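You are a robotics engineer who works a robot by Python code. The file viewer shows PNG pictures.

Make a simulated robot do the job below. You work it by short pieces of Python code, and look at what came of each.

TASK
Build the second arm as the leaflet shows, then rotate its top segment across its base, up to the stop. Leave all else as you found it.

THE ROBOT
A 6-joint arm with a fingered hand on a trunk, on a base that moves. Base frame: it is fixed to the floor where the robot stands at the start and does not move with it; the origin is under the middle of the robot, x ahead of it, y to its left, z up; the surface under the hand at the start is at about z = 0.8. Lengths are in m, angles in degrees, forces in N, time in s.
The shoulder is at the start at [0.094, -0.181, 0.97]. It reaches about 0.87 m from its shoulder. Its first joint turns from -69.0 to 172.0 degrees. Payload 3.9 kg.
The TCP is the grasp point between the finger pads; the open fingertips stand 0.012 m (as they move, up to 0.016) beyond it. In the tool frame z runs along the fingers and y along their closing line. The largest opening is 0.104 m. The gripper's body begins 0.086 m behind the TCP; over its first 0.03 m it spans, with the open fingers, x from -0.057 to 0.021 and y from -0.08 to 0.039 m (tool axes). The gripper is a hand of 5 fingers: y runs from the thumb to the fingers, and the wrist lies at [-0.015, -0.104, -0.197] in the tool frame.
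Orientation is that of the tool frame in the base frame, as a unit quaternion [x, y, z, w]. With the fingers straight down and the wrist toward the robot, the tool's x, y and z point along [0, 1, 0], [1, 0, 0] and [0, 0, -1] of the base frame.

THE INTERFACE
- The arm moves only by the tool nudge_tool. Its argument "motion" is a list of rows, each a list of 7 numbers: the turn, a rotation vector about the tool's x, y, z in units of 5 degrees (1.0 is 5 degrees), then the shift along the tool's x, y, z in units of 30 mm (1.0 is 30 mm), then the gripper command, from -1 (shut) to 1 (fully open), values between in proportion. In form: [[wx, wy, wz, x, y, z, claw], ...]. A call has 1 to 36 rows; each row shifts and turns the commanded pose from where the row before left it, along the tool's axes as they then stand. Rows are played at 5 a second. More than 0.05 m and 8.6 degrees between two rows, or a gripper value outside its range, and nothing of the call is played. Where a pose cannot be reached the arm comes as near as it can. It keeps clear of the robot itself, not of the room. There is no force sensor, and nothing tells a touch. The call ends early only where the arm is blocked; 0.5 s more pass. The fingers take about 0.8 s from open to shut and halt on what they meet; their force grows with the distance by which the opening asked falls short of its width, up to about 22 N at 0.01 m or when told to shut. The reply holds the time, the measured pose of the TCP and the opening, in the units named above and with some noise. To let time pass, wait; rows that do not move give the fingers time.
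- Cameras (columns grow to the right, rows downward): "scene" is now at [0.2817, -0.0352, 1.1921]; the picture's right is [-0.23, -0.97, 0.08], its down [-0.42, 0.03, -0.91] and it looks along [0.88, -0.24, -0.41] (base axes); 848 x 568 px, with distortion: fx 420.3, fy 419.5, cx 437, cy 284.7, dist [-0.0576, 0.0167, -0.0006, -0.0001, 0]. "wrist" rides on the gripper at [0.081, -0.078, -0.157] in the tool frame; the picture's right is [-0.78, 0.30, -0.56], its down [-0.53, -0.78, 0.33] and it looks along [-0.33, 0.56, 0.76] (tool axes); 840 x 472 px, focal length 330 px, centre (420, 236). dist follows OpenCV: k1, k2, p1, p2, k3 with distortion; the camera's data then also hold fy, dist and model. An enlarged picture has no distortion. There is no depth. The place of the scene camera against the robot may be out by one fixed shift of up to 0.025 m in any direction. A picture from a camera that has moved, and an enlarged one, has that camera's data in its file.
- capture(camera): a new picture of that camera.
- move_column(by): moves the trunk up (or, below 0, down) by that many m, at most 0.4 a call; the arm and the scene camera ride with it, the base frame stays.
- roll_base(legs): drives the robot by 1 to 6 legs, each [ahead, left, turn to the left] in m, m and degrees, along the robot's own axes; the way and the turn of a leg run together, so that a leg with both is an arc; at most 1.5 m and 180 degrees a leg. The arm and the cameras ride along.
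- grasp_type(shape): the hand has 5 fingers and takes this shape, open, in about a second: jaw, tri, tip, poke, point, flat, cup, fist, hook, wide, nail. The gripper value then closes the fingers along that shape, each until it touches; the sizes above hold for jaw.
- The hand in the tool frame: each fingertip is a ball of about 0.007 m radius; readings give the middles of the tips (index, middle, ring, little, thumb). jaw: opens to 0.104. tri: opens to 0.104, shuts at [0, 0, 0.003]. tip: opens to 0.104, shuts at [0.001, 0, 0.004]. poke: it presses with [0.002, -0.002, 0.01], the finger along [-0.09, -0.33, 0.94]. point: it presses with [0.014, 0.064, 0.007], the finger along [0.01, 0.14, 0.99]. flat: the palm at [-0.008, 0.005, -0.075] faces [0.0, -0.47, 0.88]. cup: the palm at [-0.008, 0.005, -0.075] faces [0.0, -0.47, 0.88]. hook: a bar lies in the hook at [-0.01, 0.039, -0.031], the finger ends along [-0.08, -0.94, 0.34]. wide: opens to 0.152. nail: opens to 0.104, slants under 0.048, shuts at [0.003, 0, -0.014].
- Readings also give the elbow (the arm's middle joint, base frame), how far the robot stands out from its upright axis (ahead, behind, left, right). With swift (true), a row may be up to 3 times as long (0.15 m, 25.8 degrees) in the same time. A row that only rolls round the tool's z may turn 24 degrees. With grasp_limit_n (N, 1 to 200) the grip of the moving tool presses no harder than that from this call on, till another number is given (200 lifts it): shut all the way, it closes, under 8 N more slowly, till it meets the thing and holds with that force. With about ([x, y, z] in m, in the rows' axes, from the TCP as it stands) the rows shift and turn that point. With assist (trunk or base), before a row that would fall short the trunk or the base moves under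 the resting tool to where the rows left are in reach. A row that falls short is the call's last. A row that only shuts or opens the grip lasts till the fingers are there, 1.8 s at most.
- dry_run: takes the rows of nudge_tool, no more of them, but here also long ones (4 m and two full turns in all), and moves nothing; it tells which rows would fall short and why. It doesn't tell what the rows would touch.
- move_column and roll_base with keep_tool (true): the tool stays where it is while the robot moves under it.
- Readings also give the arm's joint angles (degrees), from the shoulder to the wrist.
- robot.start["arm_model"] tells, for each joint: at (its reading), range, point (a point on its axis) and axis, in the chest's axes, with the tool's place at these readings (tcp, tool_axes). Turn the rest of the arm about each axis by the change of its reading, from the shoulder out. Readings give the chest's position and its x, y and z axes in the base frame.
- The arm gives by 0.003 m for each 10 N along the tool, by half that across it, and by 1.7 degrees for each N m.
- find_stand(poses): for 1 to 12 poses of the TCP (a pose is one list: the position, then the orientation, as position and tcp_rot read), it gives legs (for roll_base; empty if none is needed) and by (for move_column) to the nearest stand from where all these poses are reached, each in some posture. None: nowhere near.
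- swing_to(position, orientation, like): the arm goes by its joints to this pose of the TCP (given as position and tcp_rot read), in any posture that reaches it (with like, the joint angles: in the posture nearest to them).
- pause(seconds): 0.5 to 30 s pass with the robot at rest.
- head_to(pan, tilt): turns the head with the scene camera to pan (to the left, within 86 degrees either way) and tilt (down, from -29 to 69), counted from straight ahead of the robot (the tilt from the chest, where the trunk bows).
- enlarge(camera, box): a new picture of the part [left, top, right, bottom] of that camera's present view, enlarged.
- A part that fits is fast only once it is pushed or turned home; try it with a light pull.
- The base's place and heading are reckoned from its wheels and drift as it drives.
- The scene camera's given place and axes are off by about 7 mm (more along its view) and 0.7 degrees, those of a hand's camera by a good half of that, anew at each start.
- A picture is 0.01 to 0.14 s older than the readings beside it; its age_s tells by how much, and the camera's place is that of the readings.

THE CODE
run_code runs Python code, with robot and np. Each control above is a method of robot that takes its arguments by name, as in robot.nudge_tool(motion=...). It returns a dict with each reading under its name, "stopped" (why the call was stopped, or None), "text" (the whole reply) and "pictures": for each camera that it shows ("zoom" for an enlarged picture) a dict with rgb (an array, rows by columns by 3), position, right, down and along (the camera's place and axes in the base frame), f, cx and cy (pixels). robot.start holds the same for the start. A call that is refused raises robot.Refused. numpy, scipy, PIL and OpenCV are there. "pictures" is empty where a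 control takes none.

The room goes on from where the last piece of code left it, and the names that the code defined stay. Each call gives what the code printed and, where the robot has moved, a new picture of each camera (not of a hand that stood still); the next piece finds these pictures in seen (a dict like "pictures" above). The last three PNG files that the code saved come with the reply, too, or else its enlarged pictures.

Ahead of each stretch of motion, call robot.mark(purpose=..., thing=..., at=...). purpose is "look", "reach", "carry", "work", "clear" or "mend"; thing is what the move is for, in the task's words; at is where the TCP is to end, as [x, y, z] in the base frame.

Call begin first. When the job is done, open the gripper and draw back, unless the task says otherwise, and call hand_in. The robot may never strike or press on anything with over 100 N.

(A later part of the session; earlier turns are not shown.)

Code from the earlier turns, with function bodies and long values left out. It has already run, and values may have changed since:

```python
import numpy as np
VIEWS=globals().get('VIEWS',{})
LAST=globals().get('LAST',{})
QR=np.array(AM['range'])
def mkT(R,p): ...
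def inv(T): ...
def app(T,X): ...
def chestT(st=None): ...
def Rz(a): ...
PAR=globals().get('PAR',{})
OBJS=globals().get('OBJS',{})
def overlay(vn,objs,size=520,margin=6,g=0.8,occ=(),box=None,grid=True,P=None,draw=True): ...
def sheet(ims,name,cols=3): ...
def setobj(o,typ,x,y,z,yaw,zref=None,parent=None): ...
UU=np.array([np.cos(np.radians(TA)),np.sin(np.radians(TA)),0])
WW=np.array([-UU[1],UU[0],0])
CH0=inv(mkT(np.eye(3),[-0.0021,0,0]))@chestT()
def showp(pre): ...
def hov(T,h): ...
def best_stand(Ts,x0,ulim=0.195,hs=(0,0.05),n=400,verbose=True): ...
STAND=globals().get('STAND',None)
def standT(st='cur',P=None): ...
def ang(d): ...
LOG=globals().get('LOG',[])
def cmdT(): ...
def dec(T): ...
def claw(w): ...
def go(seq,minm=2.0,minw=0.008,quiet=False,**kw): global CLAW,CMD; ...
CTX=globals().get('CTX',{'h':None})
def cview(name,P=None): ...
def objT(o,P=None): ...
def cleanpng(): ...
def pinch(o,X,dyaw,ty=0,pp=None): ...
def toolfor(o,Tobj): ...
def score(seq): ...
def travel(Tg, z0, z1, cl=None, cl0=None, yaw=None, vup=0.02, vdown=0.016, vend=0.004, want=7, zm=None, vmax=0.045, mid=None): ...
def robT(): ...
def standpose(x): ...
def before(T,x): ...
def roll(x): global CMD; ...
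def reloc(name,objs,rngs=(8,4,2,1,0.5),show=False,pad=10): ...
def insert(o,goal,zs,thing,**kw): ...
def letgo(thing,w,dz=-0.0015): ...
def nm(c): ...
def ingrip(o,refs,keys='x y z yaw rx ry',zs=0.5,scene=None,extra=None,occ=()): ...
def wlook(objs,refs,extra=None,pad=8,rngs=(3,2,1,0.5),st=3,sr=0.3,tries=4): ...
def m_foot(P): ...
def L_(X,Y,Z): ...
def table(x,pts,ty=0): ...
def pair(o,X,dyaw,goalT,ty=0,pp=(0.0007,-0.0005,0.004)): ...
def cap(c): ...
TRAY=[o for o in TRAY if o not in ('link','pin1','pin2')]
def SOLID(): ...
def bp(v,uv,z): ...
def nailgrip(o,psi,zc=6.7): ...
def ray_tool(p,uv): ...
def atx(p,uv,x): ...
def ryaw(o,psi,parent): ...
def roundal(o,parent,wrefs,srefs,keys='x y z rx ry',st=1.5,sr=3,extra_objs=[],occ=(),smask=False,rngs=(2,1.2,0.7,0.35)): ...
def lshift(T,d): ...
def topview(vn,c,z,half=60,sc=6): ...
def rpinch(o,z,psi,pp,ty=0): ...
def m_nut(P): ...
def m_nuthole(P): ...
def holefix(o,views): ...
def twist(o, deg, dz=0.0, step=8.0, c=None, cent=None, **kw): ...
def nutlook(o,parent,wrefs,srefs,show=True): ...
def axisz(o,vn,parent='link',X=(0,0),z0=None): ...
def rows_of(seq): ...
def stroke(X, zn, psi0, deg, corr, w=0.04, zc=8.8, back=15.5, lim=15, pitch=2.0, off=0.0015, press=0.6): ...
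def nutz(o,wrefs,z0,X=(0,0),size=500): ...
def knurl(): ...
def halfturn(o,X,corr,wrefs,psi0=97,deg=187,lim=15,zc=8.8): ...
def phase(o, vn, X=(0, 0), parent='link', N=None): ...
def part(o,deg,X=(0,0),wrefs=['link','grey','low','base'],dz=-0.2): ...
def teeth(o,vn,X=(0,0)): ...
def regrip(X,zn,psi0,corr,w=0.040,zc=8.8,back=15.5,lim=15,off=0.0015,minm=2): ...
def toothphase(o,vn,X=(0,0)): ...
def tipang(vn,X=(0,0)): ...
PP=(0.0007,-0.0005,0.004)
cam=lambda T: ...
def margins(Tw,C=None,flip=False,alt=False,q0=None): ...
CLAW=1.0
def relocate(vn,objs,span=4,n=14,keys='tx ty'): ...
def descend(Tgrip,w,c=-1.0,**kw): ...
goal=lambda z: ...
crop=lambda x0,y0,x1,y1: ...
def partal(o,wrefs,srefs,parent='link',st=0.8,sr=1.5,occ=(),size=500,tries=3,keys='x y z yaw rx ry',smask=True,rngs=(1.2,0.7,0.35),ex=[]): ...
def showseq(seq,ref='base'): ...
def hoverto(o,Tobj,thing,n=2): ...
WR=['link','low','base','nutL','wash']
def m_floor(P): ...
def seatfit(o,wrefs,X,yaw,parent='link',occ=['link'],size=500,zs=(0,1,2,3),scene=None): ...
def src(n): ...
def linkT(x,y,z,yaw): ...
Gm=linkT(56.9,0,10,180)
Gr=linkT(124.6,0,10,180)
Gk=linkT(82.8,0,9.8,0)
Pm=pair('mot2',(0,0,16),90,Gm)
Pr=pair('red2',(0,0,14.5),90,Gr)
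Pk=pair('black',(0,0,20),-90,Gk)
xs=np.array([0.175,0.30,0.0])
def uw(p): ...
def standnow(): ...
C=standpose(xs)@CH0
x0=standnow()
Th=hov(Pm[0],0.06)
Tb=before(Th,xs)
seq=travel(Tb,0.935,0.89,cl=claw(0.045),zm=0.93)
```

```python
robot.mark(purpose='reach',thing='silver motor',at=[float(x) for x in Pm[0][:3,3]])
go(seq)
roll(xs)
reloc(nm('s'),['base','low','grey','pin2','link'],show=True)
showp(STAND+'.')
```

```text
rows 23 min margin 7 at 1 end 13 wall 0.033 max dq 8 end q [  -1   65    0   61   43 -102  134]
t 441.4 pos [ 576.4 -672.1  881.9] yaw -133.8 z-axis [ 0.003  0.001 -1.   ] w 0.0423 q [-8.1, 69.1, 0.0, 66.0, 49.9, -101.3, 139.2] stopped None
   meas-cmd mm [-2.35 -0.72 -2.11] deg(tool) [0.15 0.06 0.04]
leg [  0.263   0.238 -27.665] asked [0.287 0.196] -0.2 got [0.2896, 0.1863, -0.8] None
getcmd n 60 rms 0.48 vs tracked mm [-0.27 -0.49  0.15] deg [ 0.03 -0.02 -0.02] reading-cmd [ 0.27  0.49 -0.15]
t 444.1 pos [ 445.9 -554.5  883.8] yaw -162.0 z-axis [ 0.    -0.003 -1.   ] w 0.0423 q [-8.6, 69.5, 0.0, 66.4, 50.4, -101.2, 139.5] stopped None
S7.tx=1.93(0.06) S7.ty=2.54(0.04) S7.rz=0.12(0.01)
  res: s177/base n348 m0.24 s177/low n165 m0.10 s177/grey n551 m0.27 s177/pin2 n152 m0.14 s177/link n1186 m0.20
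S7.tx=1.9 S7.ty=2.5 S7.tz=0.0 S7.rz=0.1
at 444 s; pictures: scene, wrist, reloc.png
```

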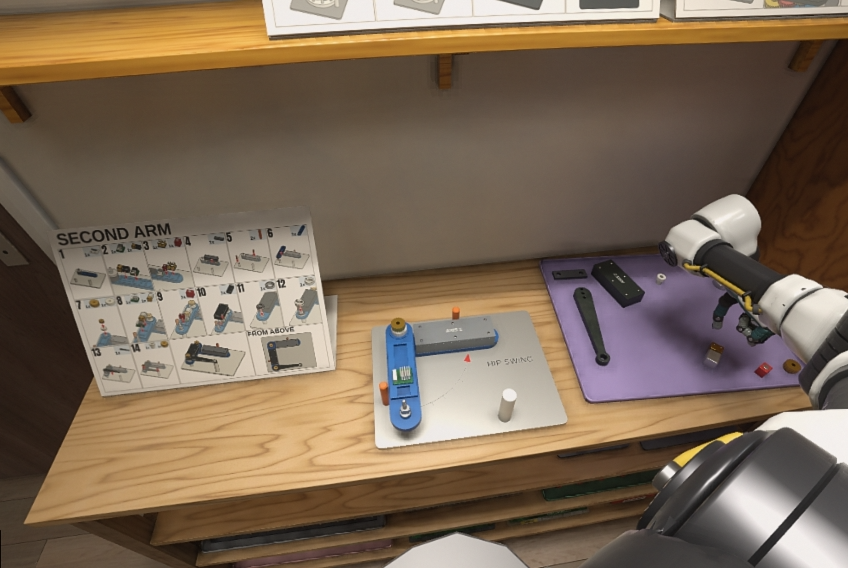

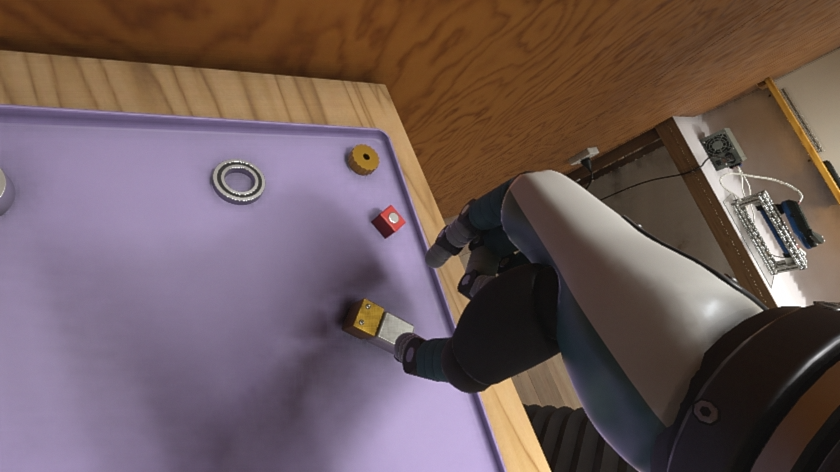

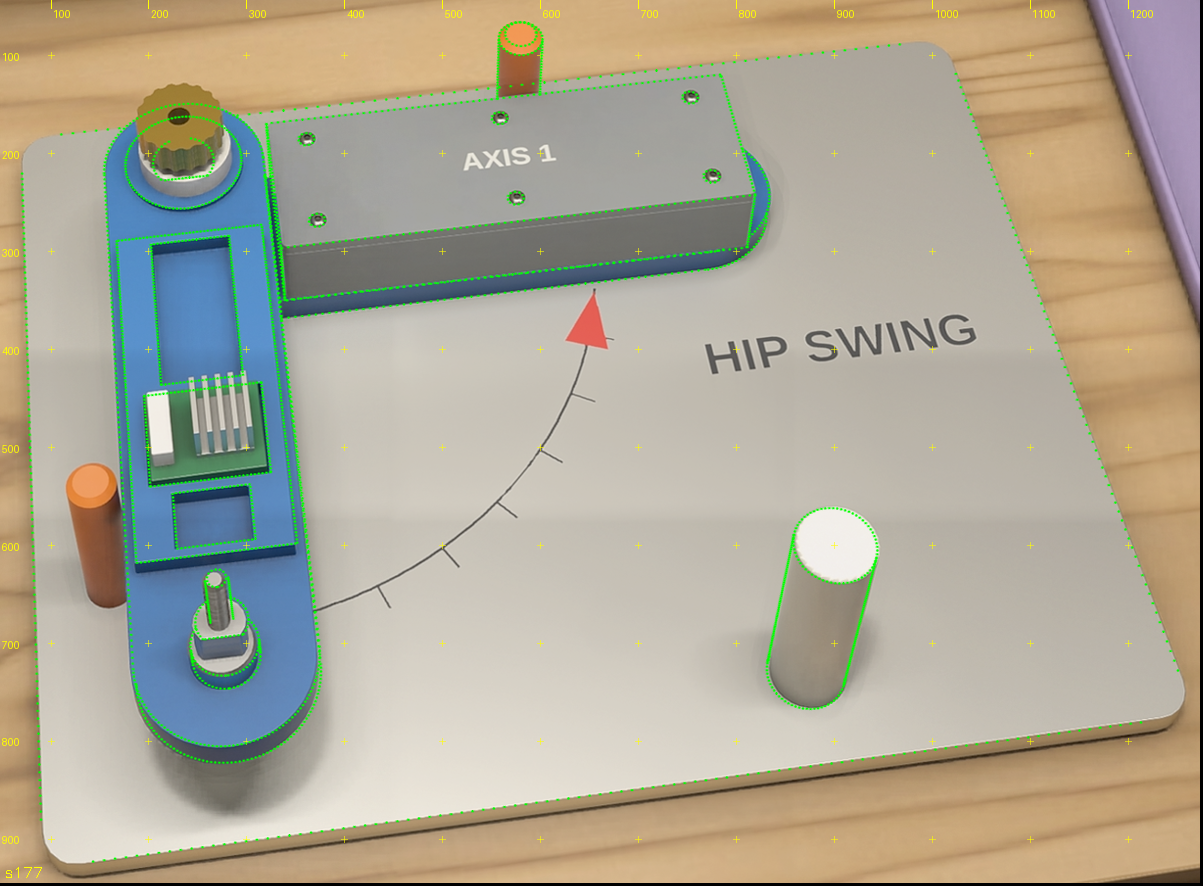

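```python
for o in ['grey','red1','drvN','caps']:
    if o in TRAY: print('still in TRAY',o)
vn=wlook(['mot2'],['mot2','red2','nutR','bear'],st=4)
h=VIEWS[vn]['halt']; showp(h+'.')
cleanpng(); sheet([overlay(vn,['mot2','red2','nutR','bear'],size=1000)],'m.png')
print({k:round(float(v),2) for k,v in PAR.items() if k[:3] in('m1.','m2.')})
```

```text
still in TRAY grey
still in TRAY red1
still in TRAY drvN
still in TRAY caps
H115.tx=-0.69(0.13) H115.ty=2.92(0.21) H115.tz=-0.54(0.25) H115.rx=0.06(0.13) H115.ry=-0.15(0.09) H115.rz=-0.01(0.05)
  res: w178/mot2 n370 m0.07 w178/red2 n236 m0.09 w178/nutR n100 m0.14 w178/bear n168 m0.12
H115.tx=-0.7 H115.ty=2.9 H115.tz=-0.5 H115.rx=0.1 H115.ry=-0.2 H115.rz=-0.0
{'m2.l': 46.68, 'm2.w': 21.41, 'm2.h': 21.06, 'm2.bl': 17.23, 'm2.sx': 4.81, 'm2.sy': 5.98, 'm2.sd': 3.83, 'm1.l': 47.4, 'm1.w': 21.5, 'm1.h': 21.3, 'm1.bl': 17.3, 'm1.sx': 4.5, 'm1.sy': 6.0, 'm1.sd': 3.5}
at 444 s; pictures: m.png
```

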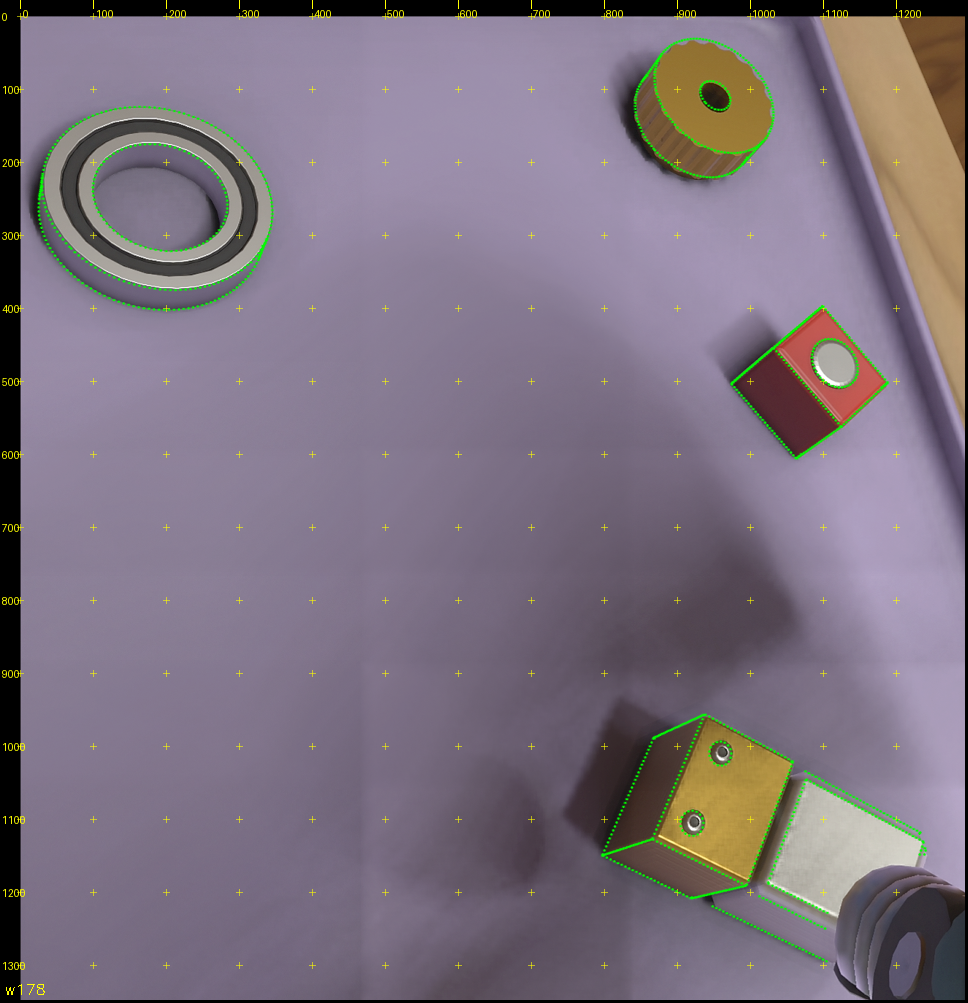

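```python
for i,(C_,L_r,t) in enumerate(LOG[:45]):
    print(i,L_r.get('time'),np.round(np.array(L_r['position'])*1e3,1).tolist(),round(dec(C_)[3]),L_r['width'],np.round(np.array(L_r['fingertips'])[[0,1,4]]*1e3).astype(int).tolist())
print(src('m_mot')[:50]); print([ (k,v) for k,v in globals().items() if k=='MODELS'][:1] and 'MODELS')
```

```text
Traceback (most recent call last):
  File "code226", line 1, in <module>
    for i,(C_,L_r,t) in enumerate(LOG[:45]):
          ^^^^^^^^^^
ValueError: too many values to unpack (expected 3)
at 444 s; pictures: none, as the robot has not moved
```

```python
for i,e in enumerate(LOG[:50]):
    L_r=[x for x in e if isinstance(x,dict)]
    if not L_r: print(i,[type(x) for x in e]); continue
    L_r=L_r[0]
    print(i,np.round(np.array(L_r['position'])*1e3,1).tolist(),round(dec(e[0])[3]) if np.shape(e[0])==(4,4) else '',L_r['width'],np.round(np.array(L_r['fingertips'])[[0,1,4]]*1e3).astype(int).tolist())
```

```text
0 [590.7, -524.3, 925.4] 49 0.0812 [[1, 42, 5], [-9, -4, -48], [0, -43, 4]]
1 [529.6, -585.1, 846.7] 49 0.0314 [[0, 22, 4], [-9, -4, -47], [0, -24, 4]]
2 [533.5, -589.0, 822.1] 49 0.0127 [[0, 15, 4], [-9, -3, -54], [1, -11, 4]]
3 [755.8, -154.6, 848.5] 67 0.0127 [[0, 15, 4], [-8, -3, -59], [0, -12, 3]]
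4 [757.4, -152.3, 838.7] 66 0.0123 [[1, 14, 4], [-8, -3, -59], [0, -12, 3]]
5 [757.2, -152.4, 839.0] 66 0.0123 [[1, 14, 4], [-8, -3, -59], [0, -12, 3]]
6 [757.4, -155.2, 838.8] 66 0.0282 [[0, 22, 4], [-8, -5, -54], [1, -22, 3]]
7 [603.6, -781.4, 846.6] 28 0.0349 [[0, 25, 4], [-9, -5, -47], [-1, -26, 3]]
8 [603.3, -779.5, 823.6] 28 0.0138 [[0, 13, 4], [-8, -4, -54], [0, -17, 4]]
9 [725.9, -241.9, 902.3] -26 0.0137 [[0, 13, 4], [-8, -3, -58], [0, -17, 4]]
10 [770.8, -113.1, 850.2] -24 0.0136 [[0, 13, 4], [-8, -3, -58], [0, -17, 4]]
11 [771.6, -110.9, 838.6] -24 0.014 [[0, 13, 4], [-8, -3, -58], [0, -17, 4]]
12 [770.7, -112.5, 840.1] -24 0.014 [[0, 13, 4], [-8, -3, -58], [0, -17, 4]]
13 [771.8, -109.9, 840.2] -24 0.0243 [[0, 19, 4], [-8, -3, -58], [0, -22, 4]]
14 [592.9, -588.3, 846.5] -16 0.0437 [[-1, 29, 4], [-9, -5, -46], [0, -29, 2]]
15 [592.6, -588.1, 824.2] -16 0.0213 [[1, 15, 4], [-10, -4, -50], [1, -18, 2]]
16 [730.8, -200.4, 850.3] -27 0.0183 [[1, 14, 2], [-9, -3, -59], [0, -18, 2]]
17 [731.5, -200.0, 838.4] -25 0.0189 [[1, 14, 2], [-9, -3, -59], [0, -18, 2]]
18 [731.5, -200.1, 838.9] -25 0.0184 [[1, 14, 2], [-9, -3, -59], [1, -17, 2]]
19 [731.7, -200.8, 838.1] -25 0.0299 [[0, 20, 4], [-9, -4, -58], [1, -22, 3]]
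20 [678.3, -619.0, 846.9] -53 0.0336 [[0, 24, 4], [-8, -4, -47], [-1, -24, 2]]
21 [679.1, -619.0, 823.6] -53 0.0101 [[1, 12, 4], [-9, -2, -52], [0, -17, 3]]
22 [744.8, -175.4, 850.3] -28 0.0102 [[1, 12, 4], [-8, -2, -59], [0, -17, 3]]
23 [743.0, -173.5, 837.6] -29 0.0102 [[1, 12, 4], [-8, -2, -59], [0, -17, 3]]
24 [742.9, -173.7, 838.0] -29 0.01 [[1, 12, 4], [-8, -2, -59], [0, -17, 3]]
25 [742.2, -174.8, 840.5] -29 0.0202 [[0, 17, 4], [-8, -1, -58], [0, -22, 3]]
26 [531.4, -481.1, 854.4] -119 0.0659 [[0, 39, 4], [-9, -4, -47], [0, -40, 3]]
27 [530.2, -480.5, 827.6] -120 0.039 [[-1, 26, 4], [-9, -3, -54], [0, -31, 3]]
28 [753.3, -153.0, 879.8] -24 0.0382 [[-1, 27, 3], [-9, -2, -58], [-1, -30, 3]]
29 [753.2, -150.4, 852.5] -25 0.0382 [[-1, 27, 3], [-9, -2, -58], [-1, -30, 3]]
30 [753.3, -151.0, 843.1] -26 0.0382 [[-1, 26, 3], [-9, -2, -58], [-2, -30, 3]]
31 [753.9, -151.9, 844.9] -26 0.038 [[-1, 27, 4], [-9, -2, -58], [-2, -30, 3]]
32 [753.7, -150.1, 843.1] -26 0.0517 [[-1, 32, 4], [-9, -3, -56], [-2, -36, 2]]
33 [772.6, -461.4, 886.1] -45 0.0281 [[1, 22, 4], [-9, -4, -47], [0, -23, 3]]
34 [774.3, -457.3, 867.1] -45 0.0063 [[3, 9, 4], [-9, -3, -53], [-1, -15, 3]]
35 [771.8, -457.8, 884.4] -45 0.0071 [[0, 10, 4], [-9, -2, -58], [0, -14, 3]]
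36 [783.1, -176.2, 876.1] -80 0.0061 [[0, 10, 5], [-9, -2, -58], [2, -13, 3]]
37 [778.9, -175.1, 867.9] -80 0.0067 [[0, 10, 5], [-9, -2, -58], [1, -12, 3]]
38 [780.1, -174.9, 864.2] -80 0.0074 [[2, 9, 4], [-9, -2, -58], [0, -13, 2]]
39 [779.4, -173.7, 867.5] -80 0.0063 [[1, 8, 4], [-9, -2, -58], [2, -14, 3]]
40 [781.0, -176.6, 863.8] -80 0.0067 [[1, 7, 5], [-9, -2, -58], [1, -13, 3]]
41 [778.9, -175.4, 866.9] -80 0.0052 [[4, 0, 2], [-9, -2, -58], [-2, -6, 1]]
42 [779.3, -176.7, 903.8] -80 0.0372 [[1, 25, 4], [-8, -3, -47], [0, -25, 3]]
43 [778.0, -174.2, 886.9] 40 0.0286 [[8, 20, 4], [-9, 22, 4], [0, -22, 3]]
44 [777.5, -174.8, 862.8] 40 0.006 [[8, 8, 4], [-8, 9, 5], [0, -12, 3]]
45 [776.3, -175.0, 863.6] 40 0.0048 [[9, 7, 4], [-9, 8, 4], [2, -11, 3]]
46 [778.5, -174.1, 861.2] 40 0.0045 [[7, 10, 4], [-9, 7, 4], [1, -12, 2]]
47 [776.0, -173.8, 863.3] 40 0.0029 [[10, 13, 6], [-10, -1, -1], [0, -5, 1]]
48 [776.6, -175.2, 863.4] 40 0.0257 [[9, 19, 4], [-9, 19, 4], [0, -20, 4]]
49 [776.6, -175.2, 863.3] 40 0.0061 [[9, 10, 4], [-10, 8, 4], [-1, -12, 2]]
at 444 s; pictures: none, as the robot has not moved
```

```python
cview(vn)
Tg=pinch('mot2',(1,0,15),90,0,PP)
robot.mark(purpose='reach',thing='silver motor',at=[float(x) for x in Tg[:3,3]])
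descend(Tg,0.036)
ims=ingrip('mot2',['red2','nutR','bear'])
cleanpng(); sheet(ims,'m.png')
Lk=inv(objT('mot2'))@objT('TIPS'); print((app(Lk,np.array(LAST['fingertips']))*1e3).round(1)[[0,4]].tolist())
```

```text
rows 7 min margin 13 at 0 end 17 wall 0.176 max dq 8 end q [  6  55   0  52  30 -98 131]
t 448.0 pos [ 451.2 -543.7  823.1] yaw -161.6 z-axis [ 0.001  0.002 -1.   ] w 0.0152 q [2.2, 57.3, 0.0, 56.1, 34.1, -98.8, 133.4] stopped None
   meas-cmd mm [ 0.17  0.02 -0.44] deg(tool) [ 0.26 -0.07  0.25]
tips [0.001, 0.0145, 0.0033] [0.0006, -0.0151, 0.0018]
H116.tx=-0.91(0.20) H116.ty=1.86(0.16) H116.tz=-1.35(0.26) H116.rx=-0.17(0.14) H116.ry=0.22(0.12) H116.rz=-0.17(0.11)
  res: w179/red2 n207 m0.08 w179/nutR n136 m0.16 w179/bear n165 m0.09
mot2.x=450.97(0.25) mot2.y=-543.70(0.15) mot2.z=-0.02(0.34) mot2.yaw=110.76(0.31) mot2.rx=-0.45(0.36) mot2.ry=-0.40(0.40)
  res: w179/mot2 n302 m0.10
mot2.x=-0.3 mot2.y=2.0 mot2.z=-18.2 mot2.yaw=-87.7 mot2.rx=0.5 mot2.ry=0.7
[[1.5, 14.6, 15.1], [0.7, -15.0, 16.2]]
at 448 s; pictures: scene, wrist, m.png
```

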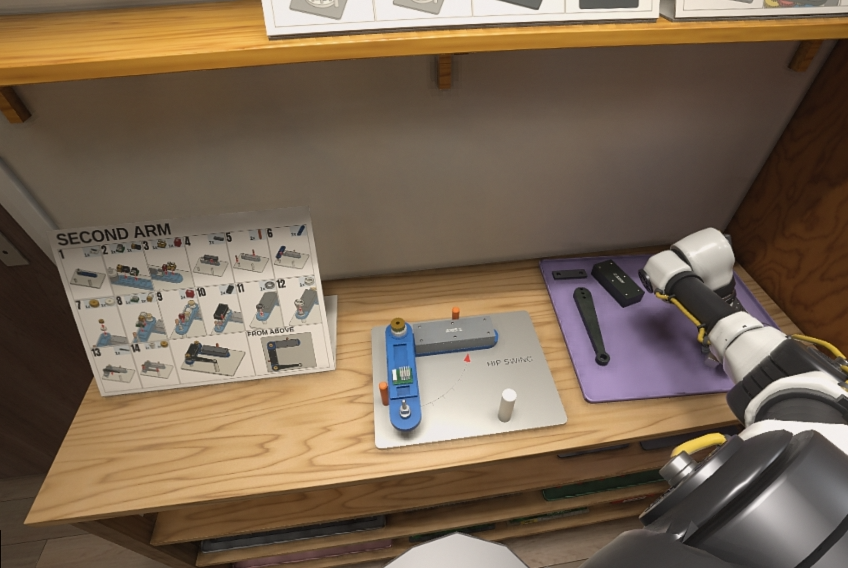

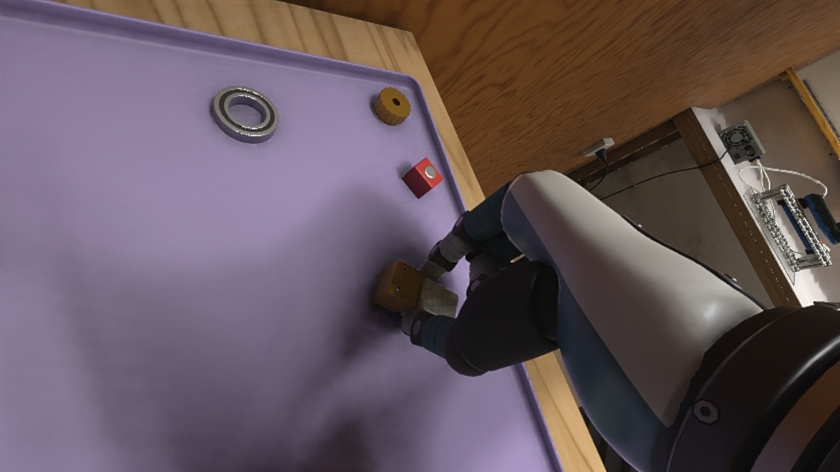

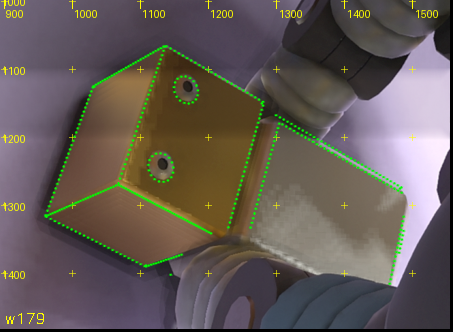

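```python
if 'mot2' in TRAY: TRAY.remove('mot2')
Tg=toolfor('mot2',linkT(56.9,0,33,180))
seq=travel(Tg,0.875,0.925,yaw=65,zm=0.93)
showseq(seq); print(score(seq)); print(PAR['drv.h'] if 'drv.h' in PAR else {k:round(float(v),1) for k,v in PAR.items() if k.startswith('drv.')})
```

```text
bend [ 0.093 -0.174  0.    -7.558]
[577, -105, 28]-161 [577, -105, 48]-161 [572, -100, 65]-158 [563, -90, 70]-153 [550, -76, 74]-145 [537, -62, 78]-137 [524, -48, 82]-129 [511, -34, 86]-121 [498, -20, 91]-113 [485, -6, 95]-105 [472, 8, 99]-97 [459, 21, 103]-89 [446, 35, 107]-81 [433, 49, 111]-74 [420, 63, 116]-66 [405, 74, 119]-58 [381, 70, 120]-50 [354, 61, 120]-42 [327, 52, 119]-34 [300, 44, 119]-26 [273, 35, 119]-18 [246, 26, 118]-10 [219, 17, 118]-2 [192, 8, 118]6 [165, -1, 117]14 [138, -9, 117]21 [112, -18, 117]29 [85, -27, 116]37 [58, -36, 116]45 [35, -43, 116]52 [18, -49, 115]57 [5, -53, 113]61 [0, -55, 101]62 [0, -55, 93]62
(np.float64(6.961203377037581), np.float64(0.08493746358441324), np.float64(10.495677879987085))
7.435304439236818
at 448 s; pictures: none, as the robot has not moved
```

```python
robot.mark(purpose='carry',thing='silver motor',at=[float(x) for x in Tg[:3,3]])
go(seq)
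WR2=WR+['drvF']
ims=partal('mot2',WR,['link','base','grey'],occ=['link'])
showp(CTX['h']+'.'); showp('mot2.')
cleanpng(); sheet(ims,'m.png')
```

```text
rows 34 min margin 7 at 19 end 17 wall 0.085 max dq 10 end q [ 17  19   0 107  53 -98 -45]
Traceback (most recent call last):
  File "code230", line 2, in <module>
    go(seq)
    ~~^^^^^
AssertionError: would fall short: row 19 (row 19: the arm can't take that pose from this posture; short by 0.004 m and 1.0 degrees; another posture of the arm reaches the last pose; with assist the robot looks for a place from which the rows are in reach)
fingertips at the last pose, as now bent (base frame): [[0.749, -0.032, 0.9], [0.748, -0.053, 0.963], [0.761, -0.064, 0.969], [0.772, -0.069, 0.974], [0.736, -0.059, 0.9]]
at 448 s; pictures: scene, wrist
```

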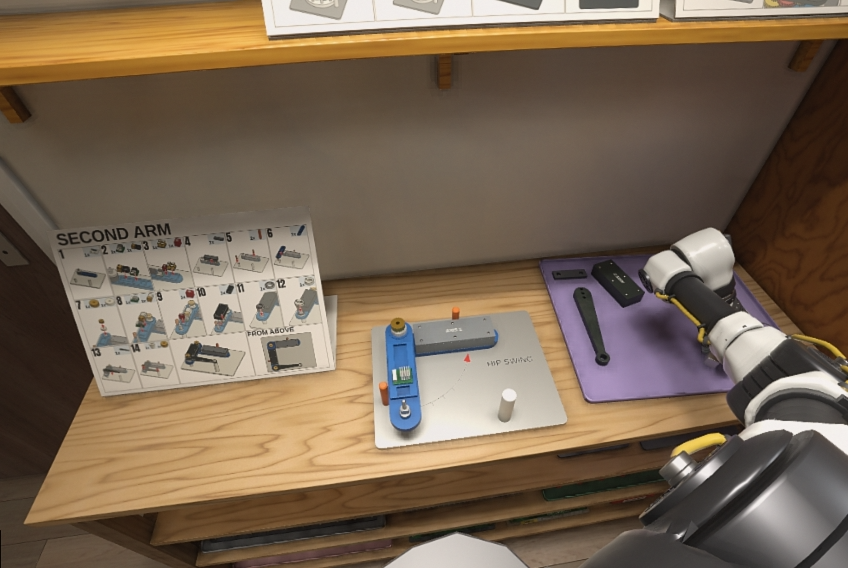

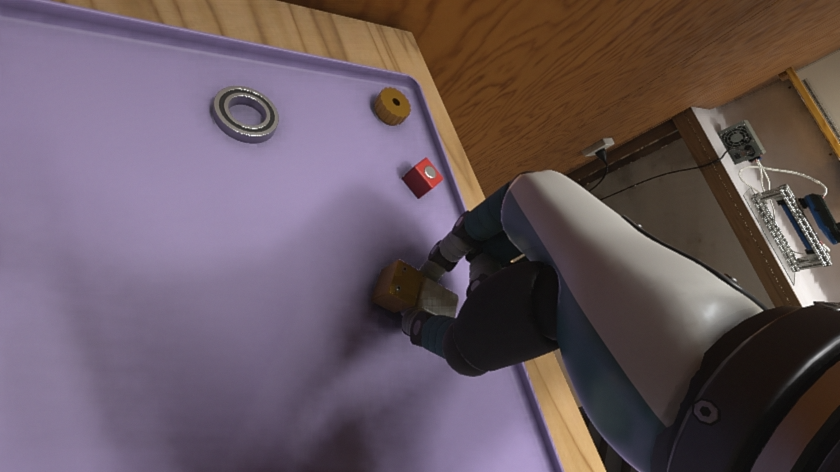

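```python
def showq(seq,step=2):
    C=standT()@chestT(); q=np.array([LAST['joint angles']],float)
    for i,(T,c) in enumerate(seq):
        q,m,wall,E,W=margins([T],C,q0=q)
        if i%step==0 or i==len(seq)-1: print(i,q[0].round().astype(int).tolist(),'m %.0f'%m[0],'wall %.3f'%wall[0])
showq(seq); print(QR.tolist())
seq=travel(Tg,0.875,0.925,yaw=65,zm=0.925,want=13)
showseq(seq); print(score(seq)); print(robot.dry_run(motion=rows_of(seq[:36]))['text'][:200])
```

```text
0 [2, 58, 0, 57, 35, -100, 133] m 15 wall 0.183
2 [-6, 66, 0, 68, 45, -102, 137] m 13 wall 0.186
4 [-9, 67, 0, 75, 42, -99, 131] m 15 wall 0.165
6 [-11, 67, 0, 82, 37, -95, 123] m 15 wall 0.149
8 [-11, 67, 0, 86, 33, -90, 112] m 16 wall 0.140
10 [-10, 67, 0, 88, 29, -84, 101] m 17 wall 0.137
12 [-7, 65, 0, 89, 28, -77, 87] m 21 wall 0.136
14 [-3, 63, 0, 88, 28, -71, 71] m 28 wall 0.099
16 [-5, 65, 0, 92, 33, -64, 60] m 25 wall 0.087
18 [-15, 71, 0, 101, 37, -54, 57] m 11 wall 0.104
20 [-17, 72, 0, 107, 41, -49, 47] m 8 wall 0.125
22 [-11, 66, 0, 112, 47, -53, 27] m 21 wall 0.142
24 [-4, 56, 0, 114, 52, -62, 6] m 30 wall 0.153
26 [4, 45, 0, 115, 56, -73, -12] m 29 wall 0.169
28 [11, 33, 0, 113, 57, -86, -27] m 29 wall 0.188
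30 [17, 24, 0, 111, 56, -96, -38] m 19 wall 0.206
32 [18, 20, 0, 108, 53, -99, -44] m 16 wall 0.207
33 [17, 19, 0, 107, 53, -98, -45] m 17 wall 0.207
[[-66.0, 170.0], [-18.5, 147.0], [0.0, 0.0], [2.0, 144.0], [-164.0, 164.0], [-115.0, 115.0], [-172.0, 172.0]]
bend [ 0.093 -0.174  0.    -7.558]
[577, -105, 28]-161 [577, -105, 48]-161 [572, -100, 65]-158 [563, -90, 69]-153 [550, -76, 73]-145 [537, -62, 77]-137 [524, -48, 81]-129 [511, -34, 84]-121 [498, -20, 88]-113 [485, -6, 92]-105 [472, 8, 96]-97 [459, 22, 100]-89 [446, 35, 103]-81 [433, 49, 107]-74 [420, 63, 111]-66 [405, 74, 114]-58 [381, 70, 115]-50 [354, 61, 115]-42 [327, 52, 115]-34 [300, 44, 115]-26 [273, 35, 115]-18 [246, 26, 115]-10 [219, 17, 115]-2 [192, 8, 115]6 [165, -1, 115]14 [138, -9, 115]21 [112, -18, 115]29 [85, -27, 115]37 [58, -36, 115]45 [35, -43, 115]52 [18, -49, 115]57 [5, -53, 113]61 [0, -55, 101]62 [0, -55, 93]62
(np.float64(11.068018489567145), np.float64(0.08493035860083421), np.float64(10.28283472845149))
every row is in reach
fingertips at the last pose, as now bent (base frame): [[0.749, -0.032, 0.9], [0.747, -0.053, 0.962], [0.761, -0.063, 0.969], [0.771, -0.069, 0.974], [0.735, -0.059, 0.9]]
at 448 s; pictures: scene, wrist
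```

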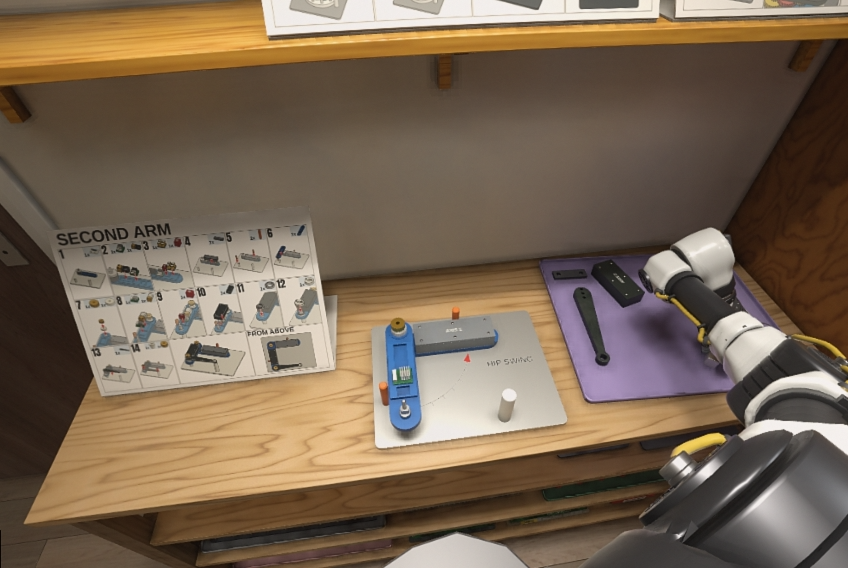

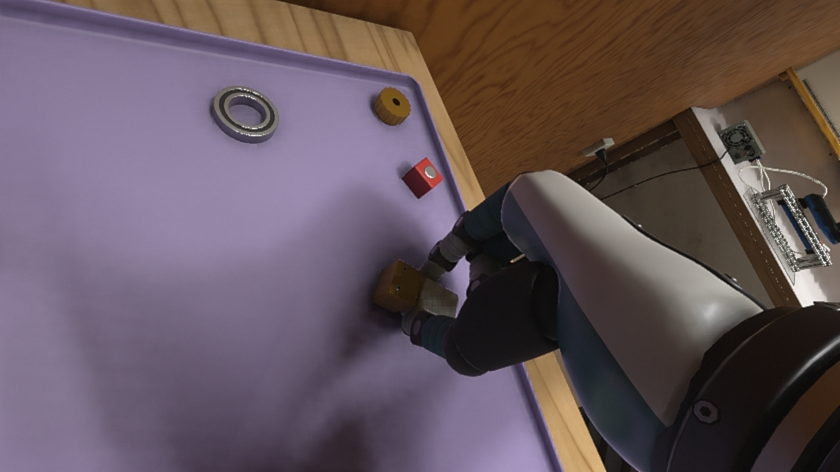

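```python
seq=travel(Tg,0.87,0.922,yaw=65,mid=np.array([0.093,-0.174,0.005,-7.5]))
showseq(seq); sc=score(seq); print(sc)
assert sc[0]>12
robot.mark(purpose='carry',thing='silver motor',at=[float(x) for x in Tg[:3,3]])
go(seq)
ims=partal('mot2',WR,['link','base','grey'],occ=['link'])
showp(CTX['h']+'.'); showp('mot2.')
cleanpng(); sheet(ims,'m.png')
```

```text
bend [ 0.093 -0.174  0.005 -7.5  ]
[577, -105, 28]-161 [577, -105, 48]-161 [571, -98, 61]-157 [561, -87, 63]-151 [548, -74, 65]-143 [535, -60, 68]-136 [522, -46, 70]-128 [509, -32, 72]-120 [496, -18, 75]-112 [483, -5, 77]-104 [471, 9, 79]-96 [458, 23, 82]-89 [445, 37, 84]-81 [432, 51, 86]-73 [419, 64, 89]-65 [404, 75, 91]-57 [380, 70, 92]-49 [353, 61, 94]-42 [327, 53, 95]-34 [300, 44, 97]-26 [273, 35, 98]-18 [247, 26, 99]-10 [220, 17, 101]-2 [193, 9, 102]5 [167, 0, 104]13 [140, -9, 105]21 [113, -18, 106]29 [87, -26, 108]37 [60, -35, 109]44 [37, -43, 110]51 [20, -48, 111]56 [6, -53, 110]60 [0, -55, 101]62 [0, -55, 93]62
(np.float64(13.1495158722478), np.float64(0.08434375607786272), np.float64(9.341010845300048))
rows 34 min margin 13 at 1 end 17 wall 0.084 max dq 9 end q [ 17  19   0 107  53 -98 -45]
t 455.9 pos [743.4 -42.9 904.5] yaw 62.1 z-axis [ 0.012  0.014 -1.   ] w 0.0154 q [16.7, 20.0, 0.0, 108.9, 53.7, -97.9, -44.4] stopped None
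   meas-cmd mm [-0.8   0.55  1.43] deg(tool) [-0.33  0.23  0.16]
H117.tx=0.32(0.07) H117.ty=0.58(0.09) H117.tz=0.37(0.11) H117.rx=0.53(0.11) H117.ry=-0.23(0.09) H117.rz=0.25(0.04)
  res: w180/link n895 m0.07 w180/low n60 m0.13 w180/base n29 m0.30 w180/wash n3 m0.02
s181.tx=0.28(0.28) s181.ty=-1.37(0.27) s181.tz=-0.55(0.29) s181.rx=-0.04(0.02) s181.ry=-0.09(0.02) s181.rz=-0.03(0.02)
  res: s181/link n1103 m0.15 s181/base n250 m0.34 s181/grey n361 m0.24
mot2.x=-0.85(0.08) mot2.y=2.26(0.10) mot2.z=-18.24(0.12) mot2.yaw=-89.31(0.13) mot2.rx=0.51(0.20) mot2.ry=1.76(0.27)
  res: w180/mot2 n366 m0.10 s181/mot2 n393 m0.13
mot2 in link: xyz [57.15 -0.32 33.32] yaw 178.61 lean x -0.12 y -0.52 deg
H117.tx=0.3 H117.ty=0.6 H117.tz=0.4 H117.rx=0.5 H117.ry=-0.2 H117.rz=0.3
mot2.x=-0.9 mot2.y=2.3 mot2.z=-18.2 mot2.yaw=-89.3 mot2.rx=0.5 mot2.ry=1.8
at 456 s; pictures: scene, wrist, m.png
```

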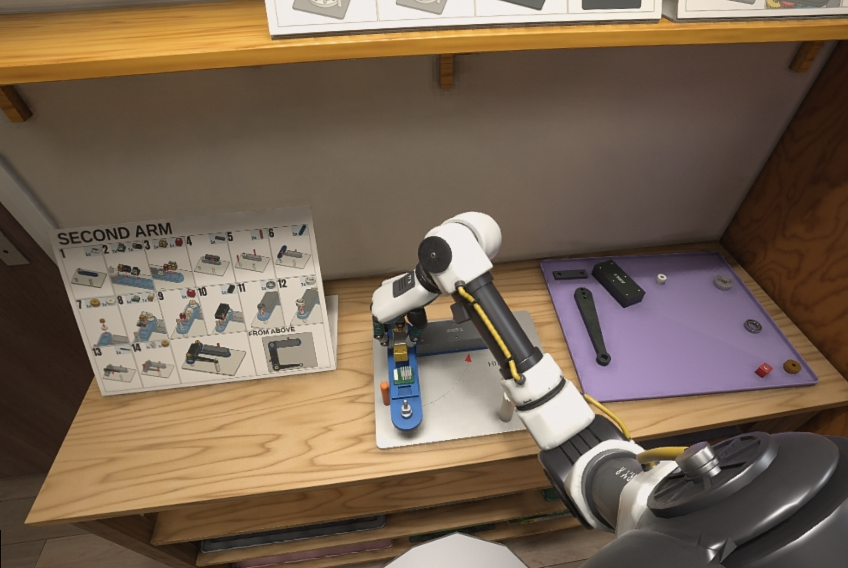

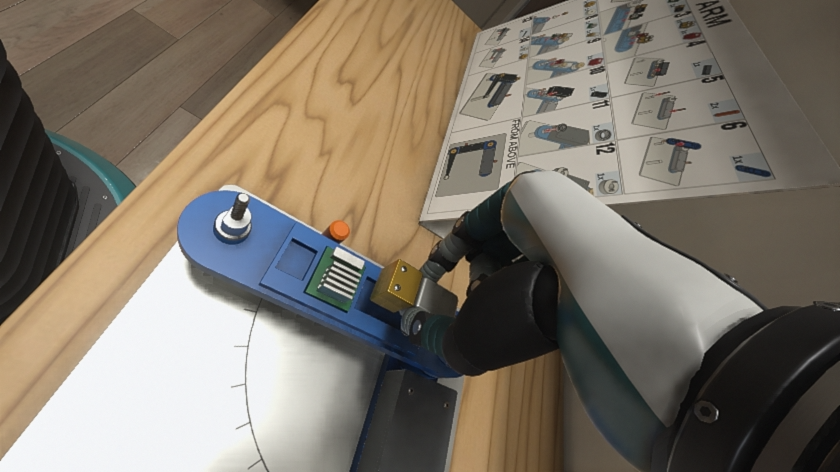

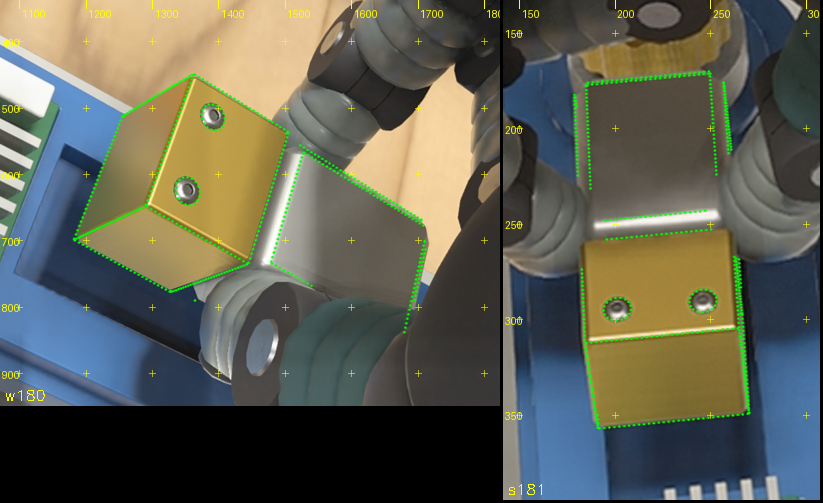

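```python
goal=lambda z:linkT(56.9,0,z,180)
hoverto('mot2',goal(18.5),'silver motor')
ims=partal('mot2',WR,['link','base','grey'],occ=['link'],st=0.3,sr=0.6)
showp(CTX['h']+'.')
cleanpng(); sheet(ims,'m.png')
```

```text
rows 2 min margin 18 at 0 end 19 wall 0.205 max dq 3 end q [ 16  20   0 105  54 -96 -48]
t 456.7 pos [742.6 -44.1 889.8] yaw 63.6 z-axis [ 0.011  0.014 -1.   ] w 0.0154 q [16.3, 19.7, 0.0, 106.6, 53.8, -97.0, -47.6] stopped None
   meas-cmd mm [-1.61 -0.18  1.54] deg(tool) [0.19 0.3  0.02]
H118.tx=0.08(0.06) H118.ty=-0.37(0.08) H118.tz=0.36(0.11) H118.rx=0.25(0.12) H118.ry=0.09(0.09) H118.rz=0.36(0.05)
  res: w182/link n809 m0.07 w182/low n59 m0.08 w182/base n13 m0.16
s183.tx=0.34(0.28) s183.ty=-1.40(0.27) s183.tz=-0.58(0.29) s183.rx=-0.04(0.02) s183.ry=-0.08(0.02) s183.rz=-0.03(0.03)
  res: s183/link n1106 m0.14 s183/base n236 m0.29 s183/grey n314 m0.23
mot2.x=-0.89(0.08) mot2.y=2.23(0.09) mot2.z=-18.32(0.12) mot2.yaw=-89.65(0.13) mot2.rx=0.53(0.19) mot2.ry=2.37(0.26)
  res: w182/mot2 n363 m0.13 s183/mot2 n393 m0.14
mot2 in link: xyz [56.74  1.13 18.43] yaw 179.77 lean x -0.19 y -1.00 deg
H118.tx=0.1 H118.ty=-0.4 H118.tz=0.4 H118.rx=0.2 H118.ry=0.1 H118.rz=0.4
at 457 s; pictures: scene, wrist, m.png
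```

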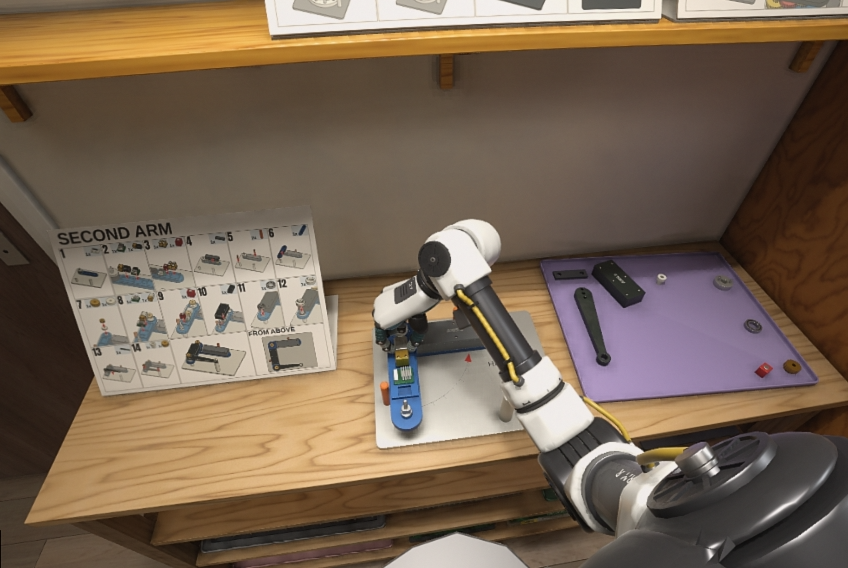

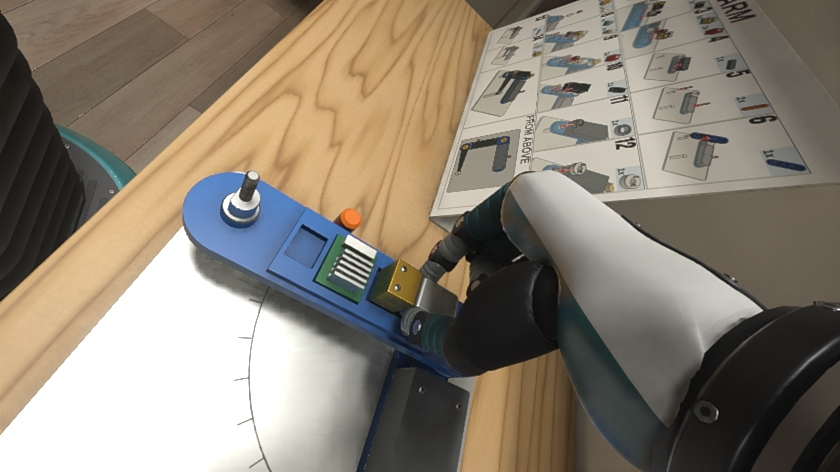

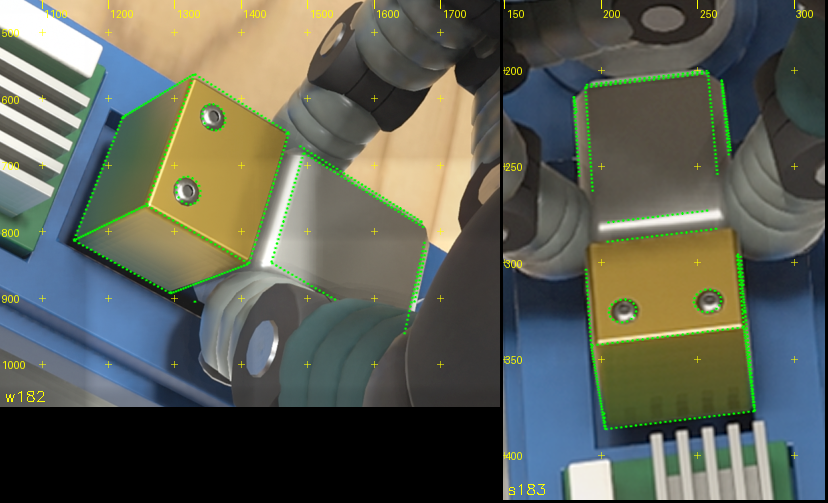

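```python
insert('mot2',goal,[17.6,16.6,15.2,13.2,11,9],'silver motor')
ims=partal('mot2',WR,['link','base','grey'],occ=['link'],st=0.5,sr=1)
showp(CTX['h']+'.'); showp('mot2.')
cleanpng(); sheet(ims,'m.png')
```

```text
rows 6 min margin 20 at 0 end 21 wall 0.205 max dq 2 end q [ 16  20   0 104  55 -94 -50]
t 458.2 pos [742.9 -42.9 880.5] yaw 63.5 z-axis [ 0.027  0.029 -0.999] w 0.0154 q [15.3, 20.0, 0.0, 105.8, 54.5, -94.6, -48.9] stopped None
   meas-cmd mm [-1.46  0.19  1.66] deg(tool) [0.03 0.04 0.36]
by the readings the part is at z 9.13 (asked 9.0)
H119.tx=0.19(0.05) H119.ty=-0.32(0.07) H119.tz=1.46(0.10) H119.rx=0.33(0.11) H119.ry=-0.12(0.09) H119.rz=0.15(0.05)
  res: w184/link n814 m0.06 w184/low n55 m0.12 w184/base n13 m0.12
s185.tx=0.61(0.29) s185.ty=-1.33(0.27) s185.tz=-0.60(0.29) s185.rx=-0.04(0.02) s185.ry=-0.06(0.02) s185.rz=-0.02(0.03)
  res: s185/link n1051 m0.16 s185/base n259 m0.36 s185/grey n297 m0.26
mot2.x=-1.09(0.12) mot2.y=2.42(0.12) mot2.z=-18.00(0.13) mot2.yaw=-90.02(0.14) mot2.rx=0.82(0.22) mot2.ry=2.98(0.38)
  res: w184/mot2 n300 m0.11 s185/mot2 n321 m0.15
mot2 in link: xyz [56.95  0.06 10.4 ] yaw 179.42 lean x -0.13 y -0.45 deg
H119.tx=0.2 H119.ty=-0.3 H119.tz=1.5 H119.rx=0.3 H119.ry=-0.1 H119.rz=0.1
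mot2.x=-1.1 mot2.y=2.4 mot2.z=-18.0 mot2.yaw=-90.0 mot2.rx=0.8 mot2.ry=3.0
at 458 s; pictures: scene, wrist, m.png
```

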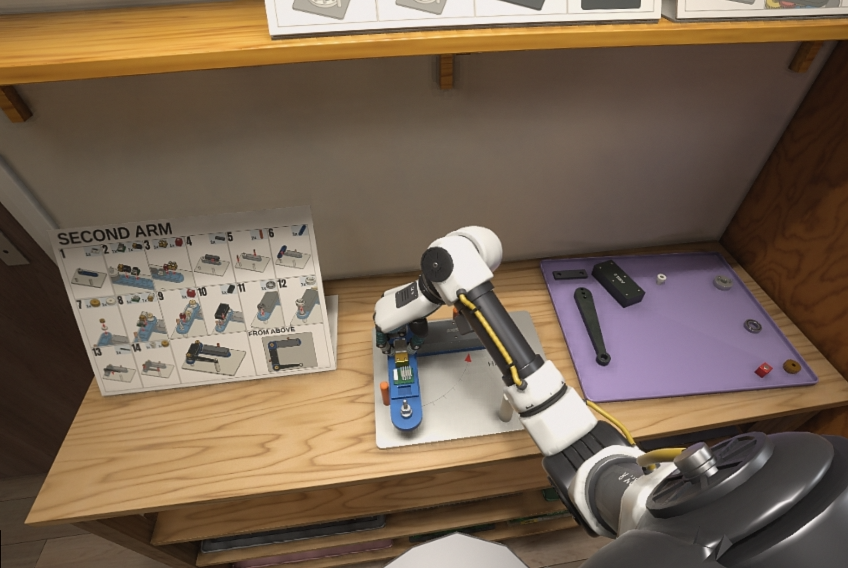

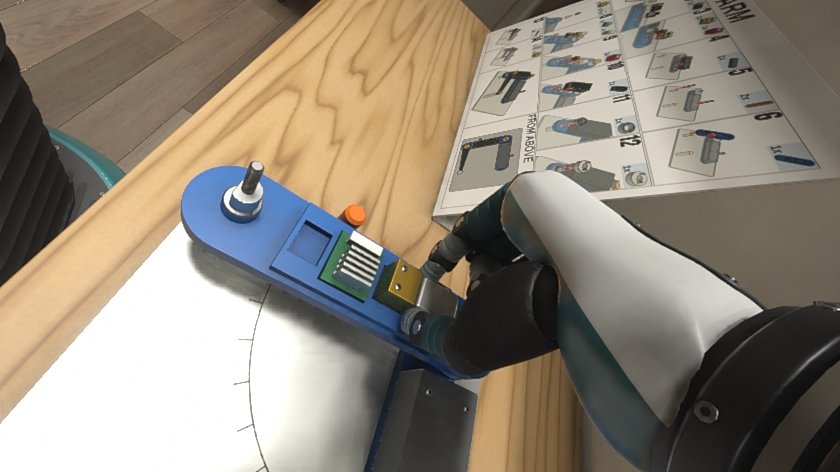

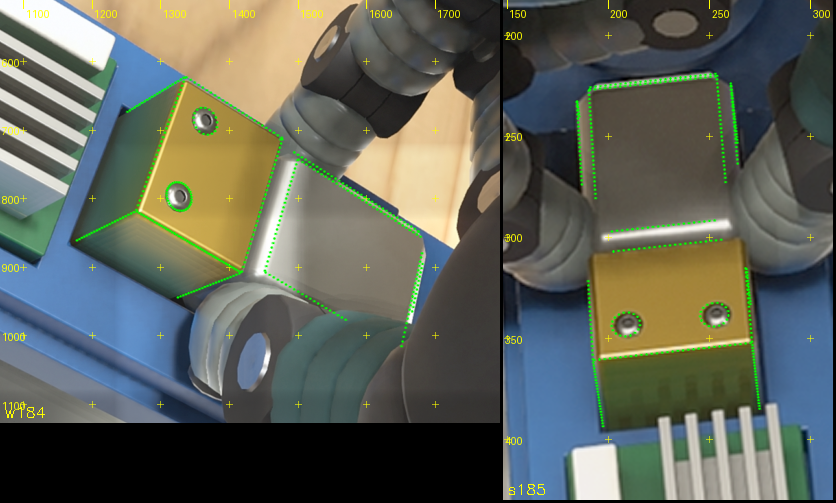

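```python
def press(thing,d,n=3):
    T0=cmdT(); robot.mark(purpose='work',thing=thing,at=[float(x) for x in hov(T0,-d*1e-3)[:3,3]])
    return go([(hov(T0,-d*1e-3*(i+1)/n),CLAW) for i in range(n)]+[(hov(T0,-d*1e-3),CLAW)])
press('silver motor',6)
ims=partal('mot2',WR,['link','base','grey'],occ=['link'],st=0.7,sr=1)
showp(CTX['h']+'.'); showp('mot2.')
cleanpng(); sheet(ims,'m.png')
```

```text
rows 4 min margin 21 at 0 end 21 wall 0.205 max dq 2 end q [ 15  20   0 104  54 -94 -51]
t 459.0 pos [742.9 -42.9 880.2] yaw 63.7 z-axis [ 0.03   0.024 -0.999] w 0.0155 q [15.5, 19.7, 0.0, 105.4, 54.0, -94.7, -49.3] stopped None
   meas-cmd mm [-1.46  0.19  7.36] deg(tool) [ 0.2  -0.23  0.25]
H120.tx=0.17(0.05) H120.ty=-0.45(0.07) H120.tz=6.99(0.10) H120.rx=0.11(0.11) H120.ry=-0.24(0.09) H120.rz=0.16(0.05)
  res: w186/link n814 m0.06 w186/low n56 m0.09 w186/base n9 m0.20
s187.tx=0.39(0.29) s187.ty=-1.28(0.27) s187.tz=-0.39(0.30) s187.rx=-0.04(0.02) s187.ry=-0.07(0.02) s187.rz=-0.00(0.03)
  res: s187/link n1122 m0.19 s187/base n233 m0.31 s187/grey n283 m0.24
mot2.x=-1.33(0.13) mot2.y=2.47(0.12) mot2.z=-17.81(0.13) mot2.yaw=-90.05(0.14) mot2.rx=0.57(0.22) mot2.ry=3.57(0.40)
  res: w186/mot2 n293 m0.10 s187/mot2 n316 m0.16
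mot2 in link: xyz [56.91  0.47 10.1 ] yaw 179.39 lean x 0.31 y -1.18 deg
H120.tx=0.2 H120.ty=-0.4 H120.tz=7.0 H120.rx=0.1 H120.ry=-0.2 H120.rz=0.2
mot2.x=-1.3 mot2.y=2.5 mot2.z=-17.8 mot2.yaw=-90.1 mot2.rx=0.6 mot2.ry=3.6
at 459 s; pictures: scene, wrist, m.png
```

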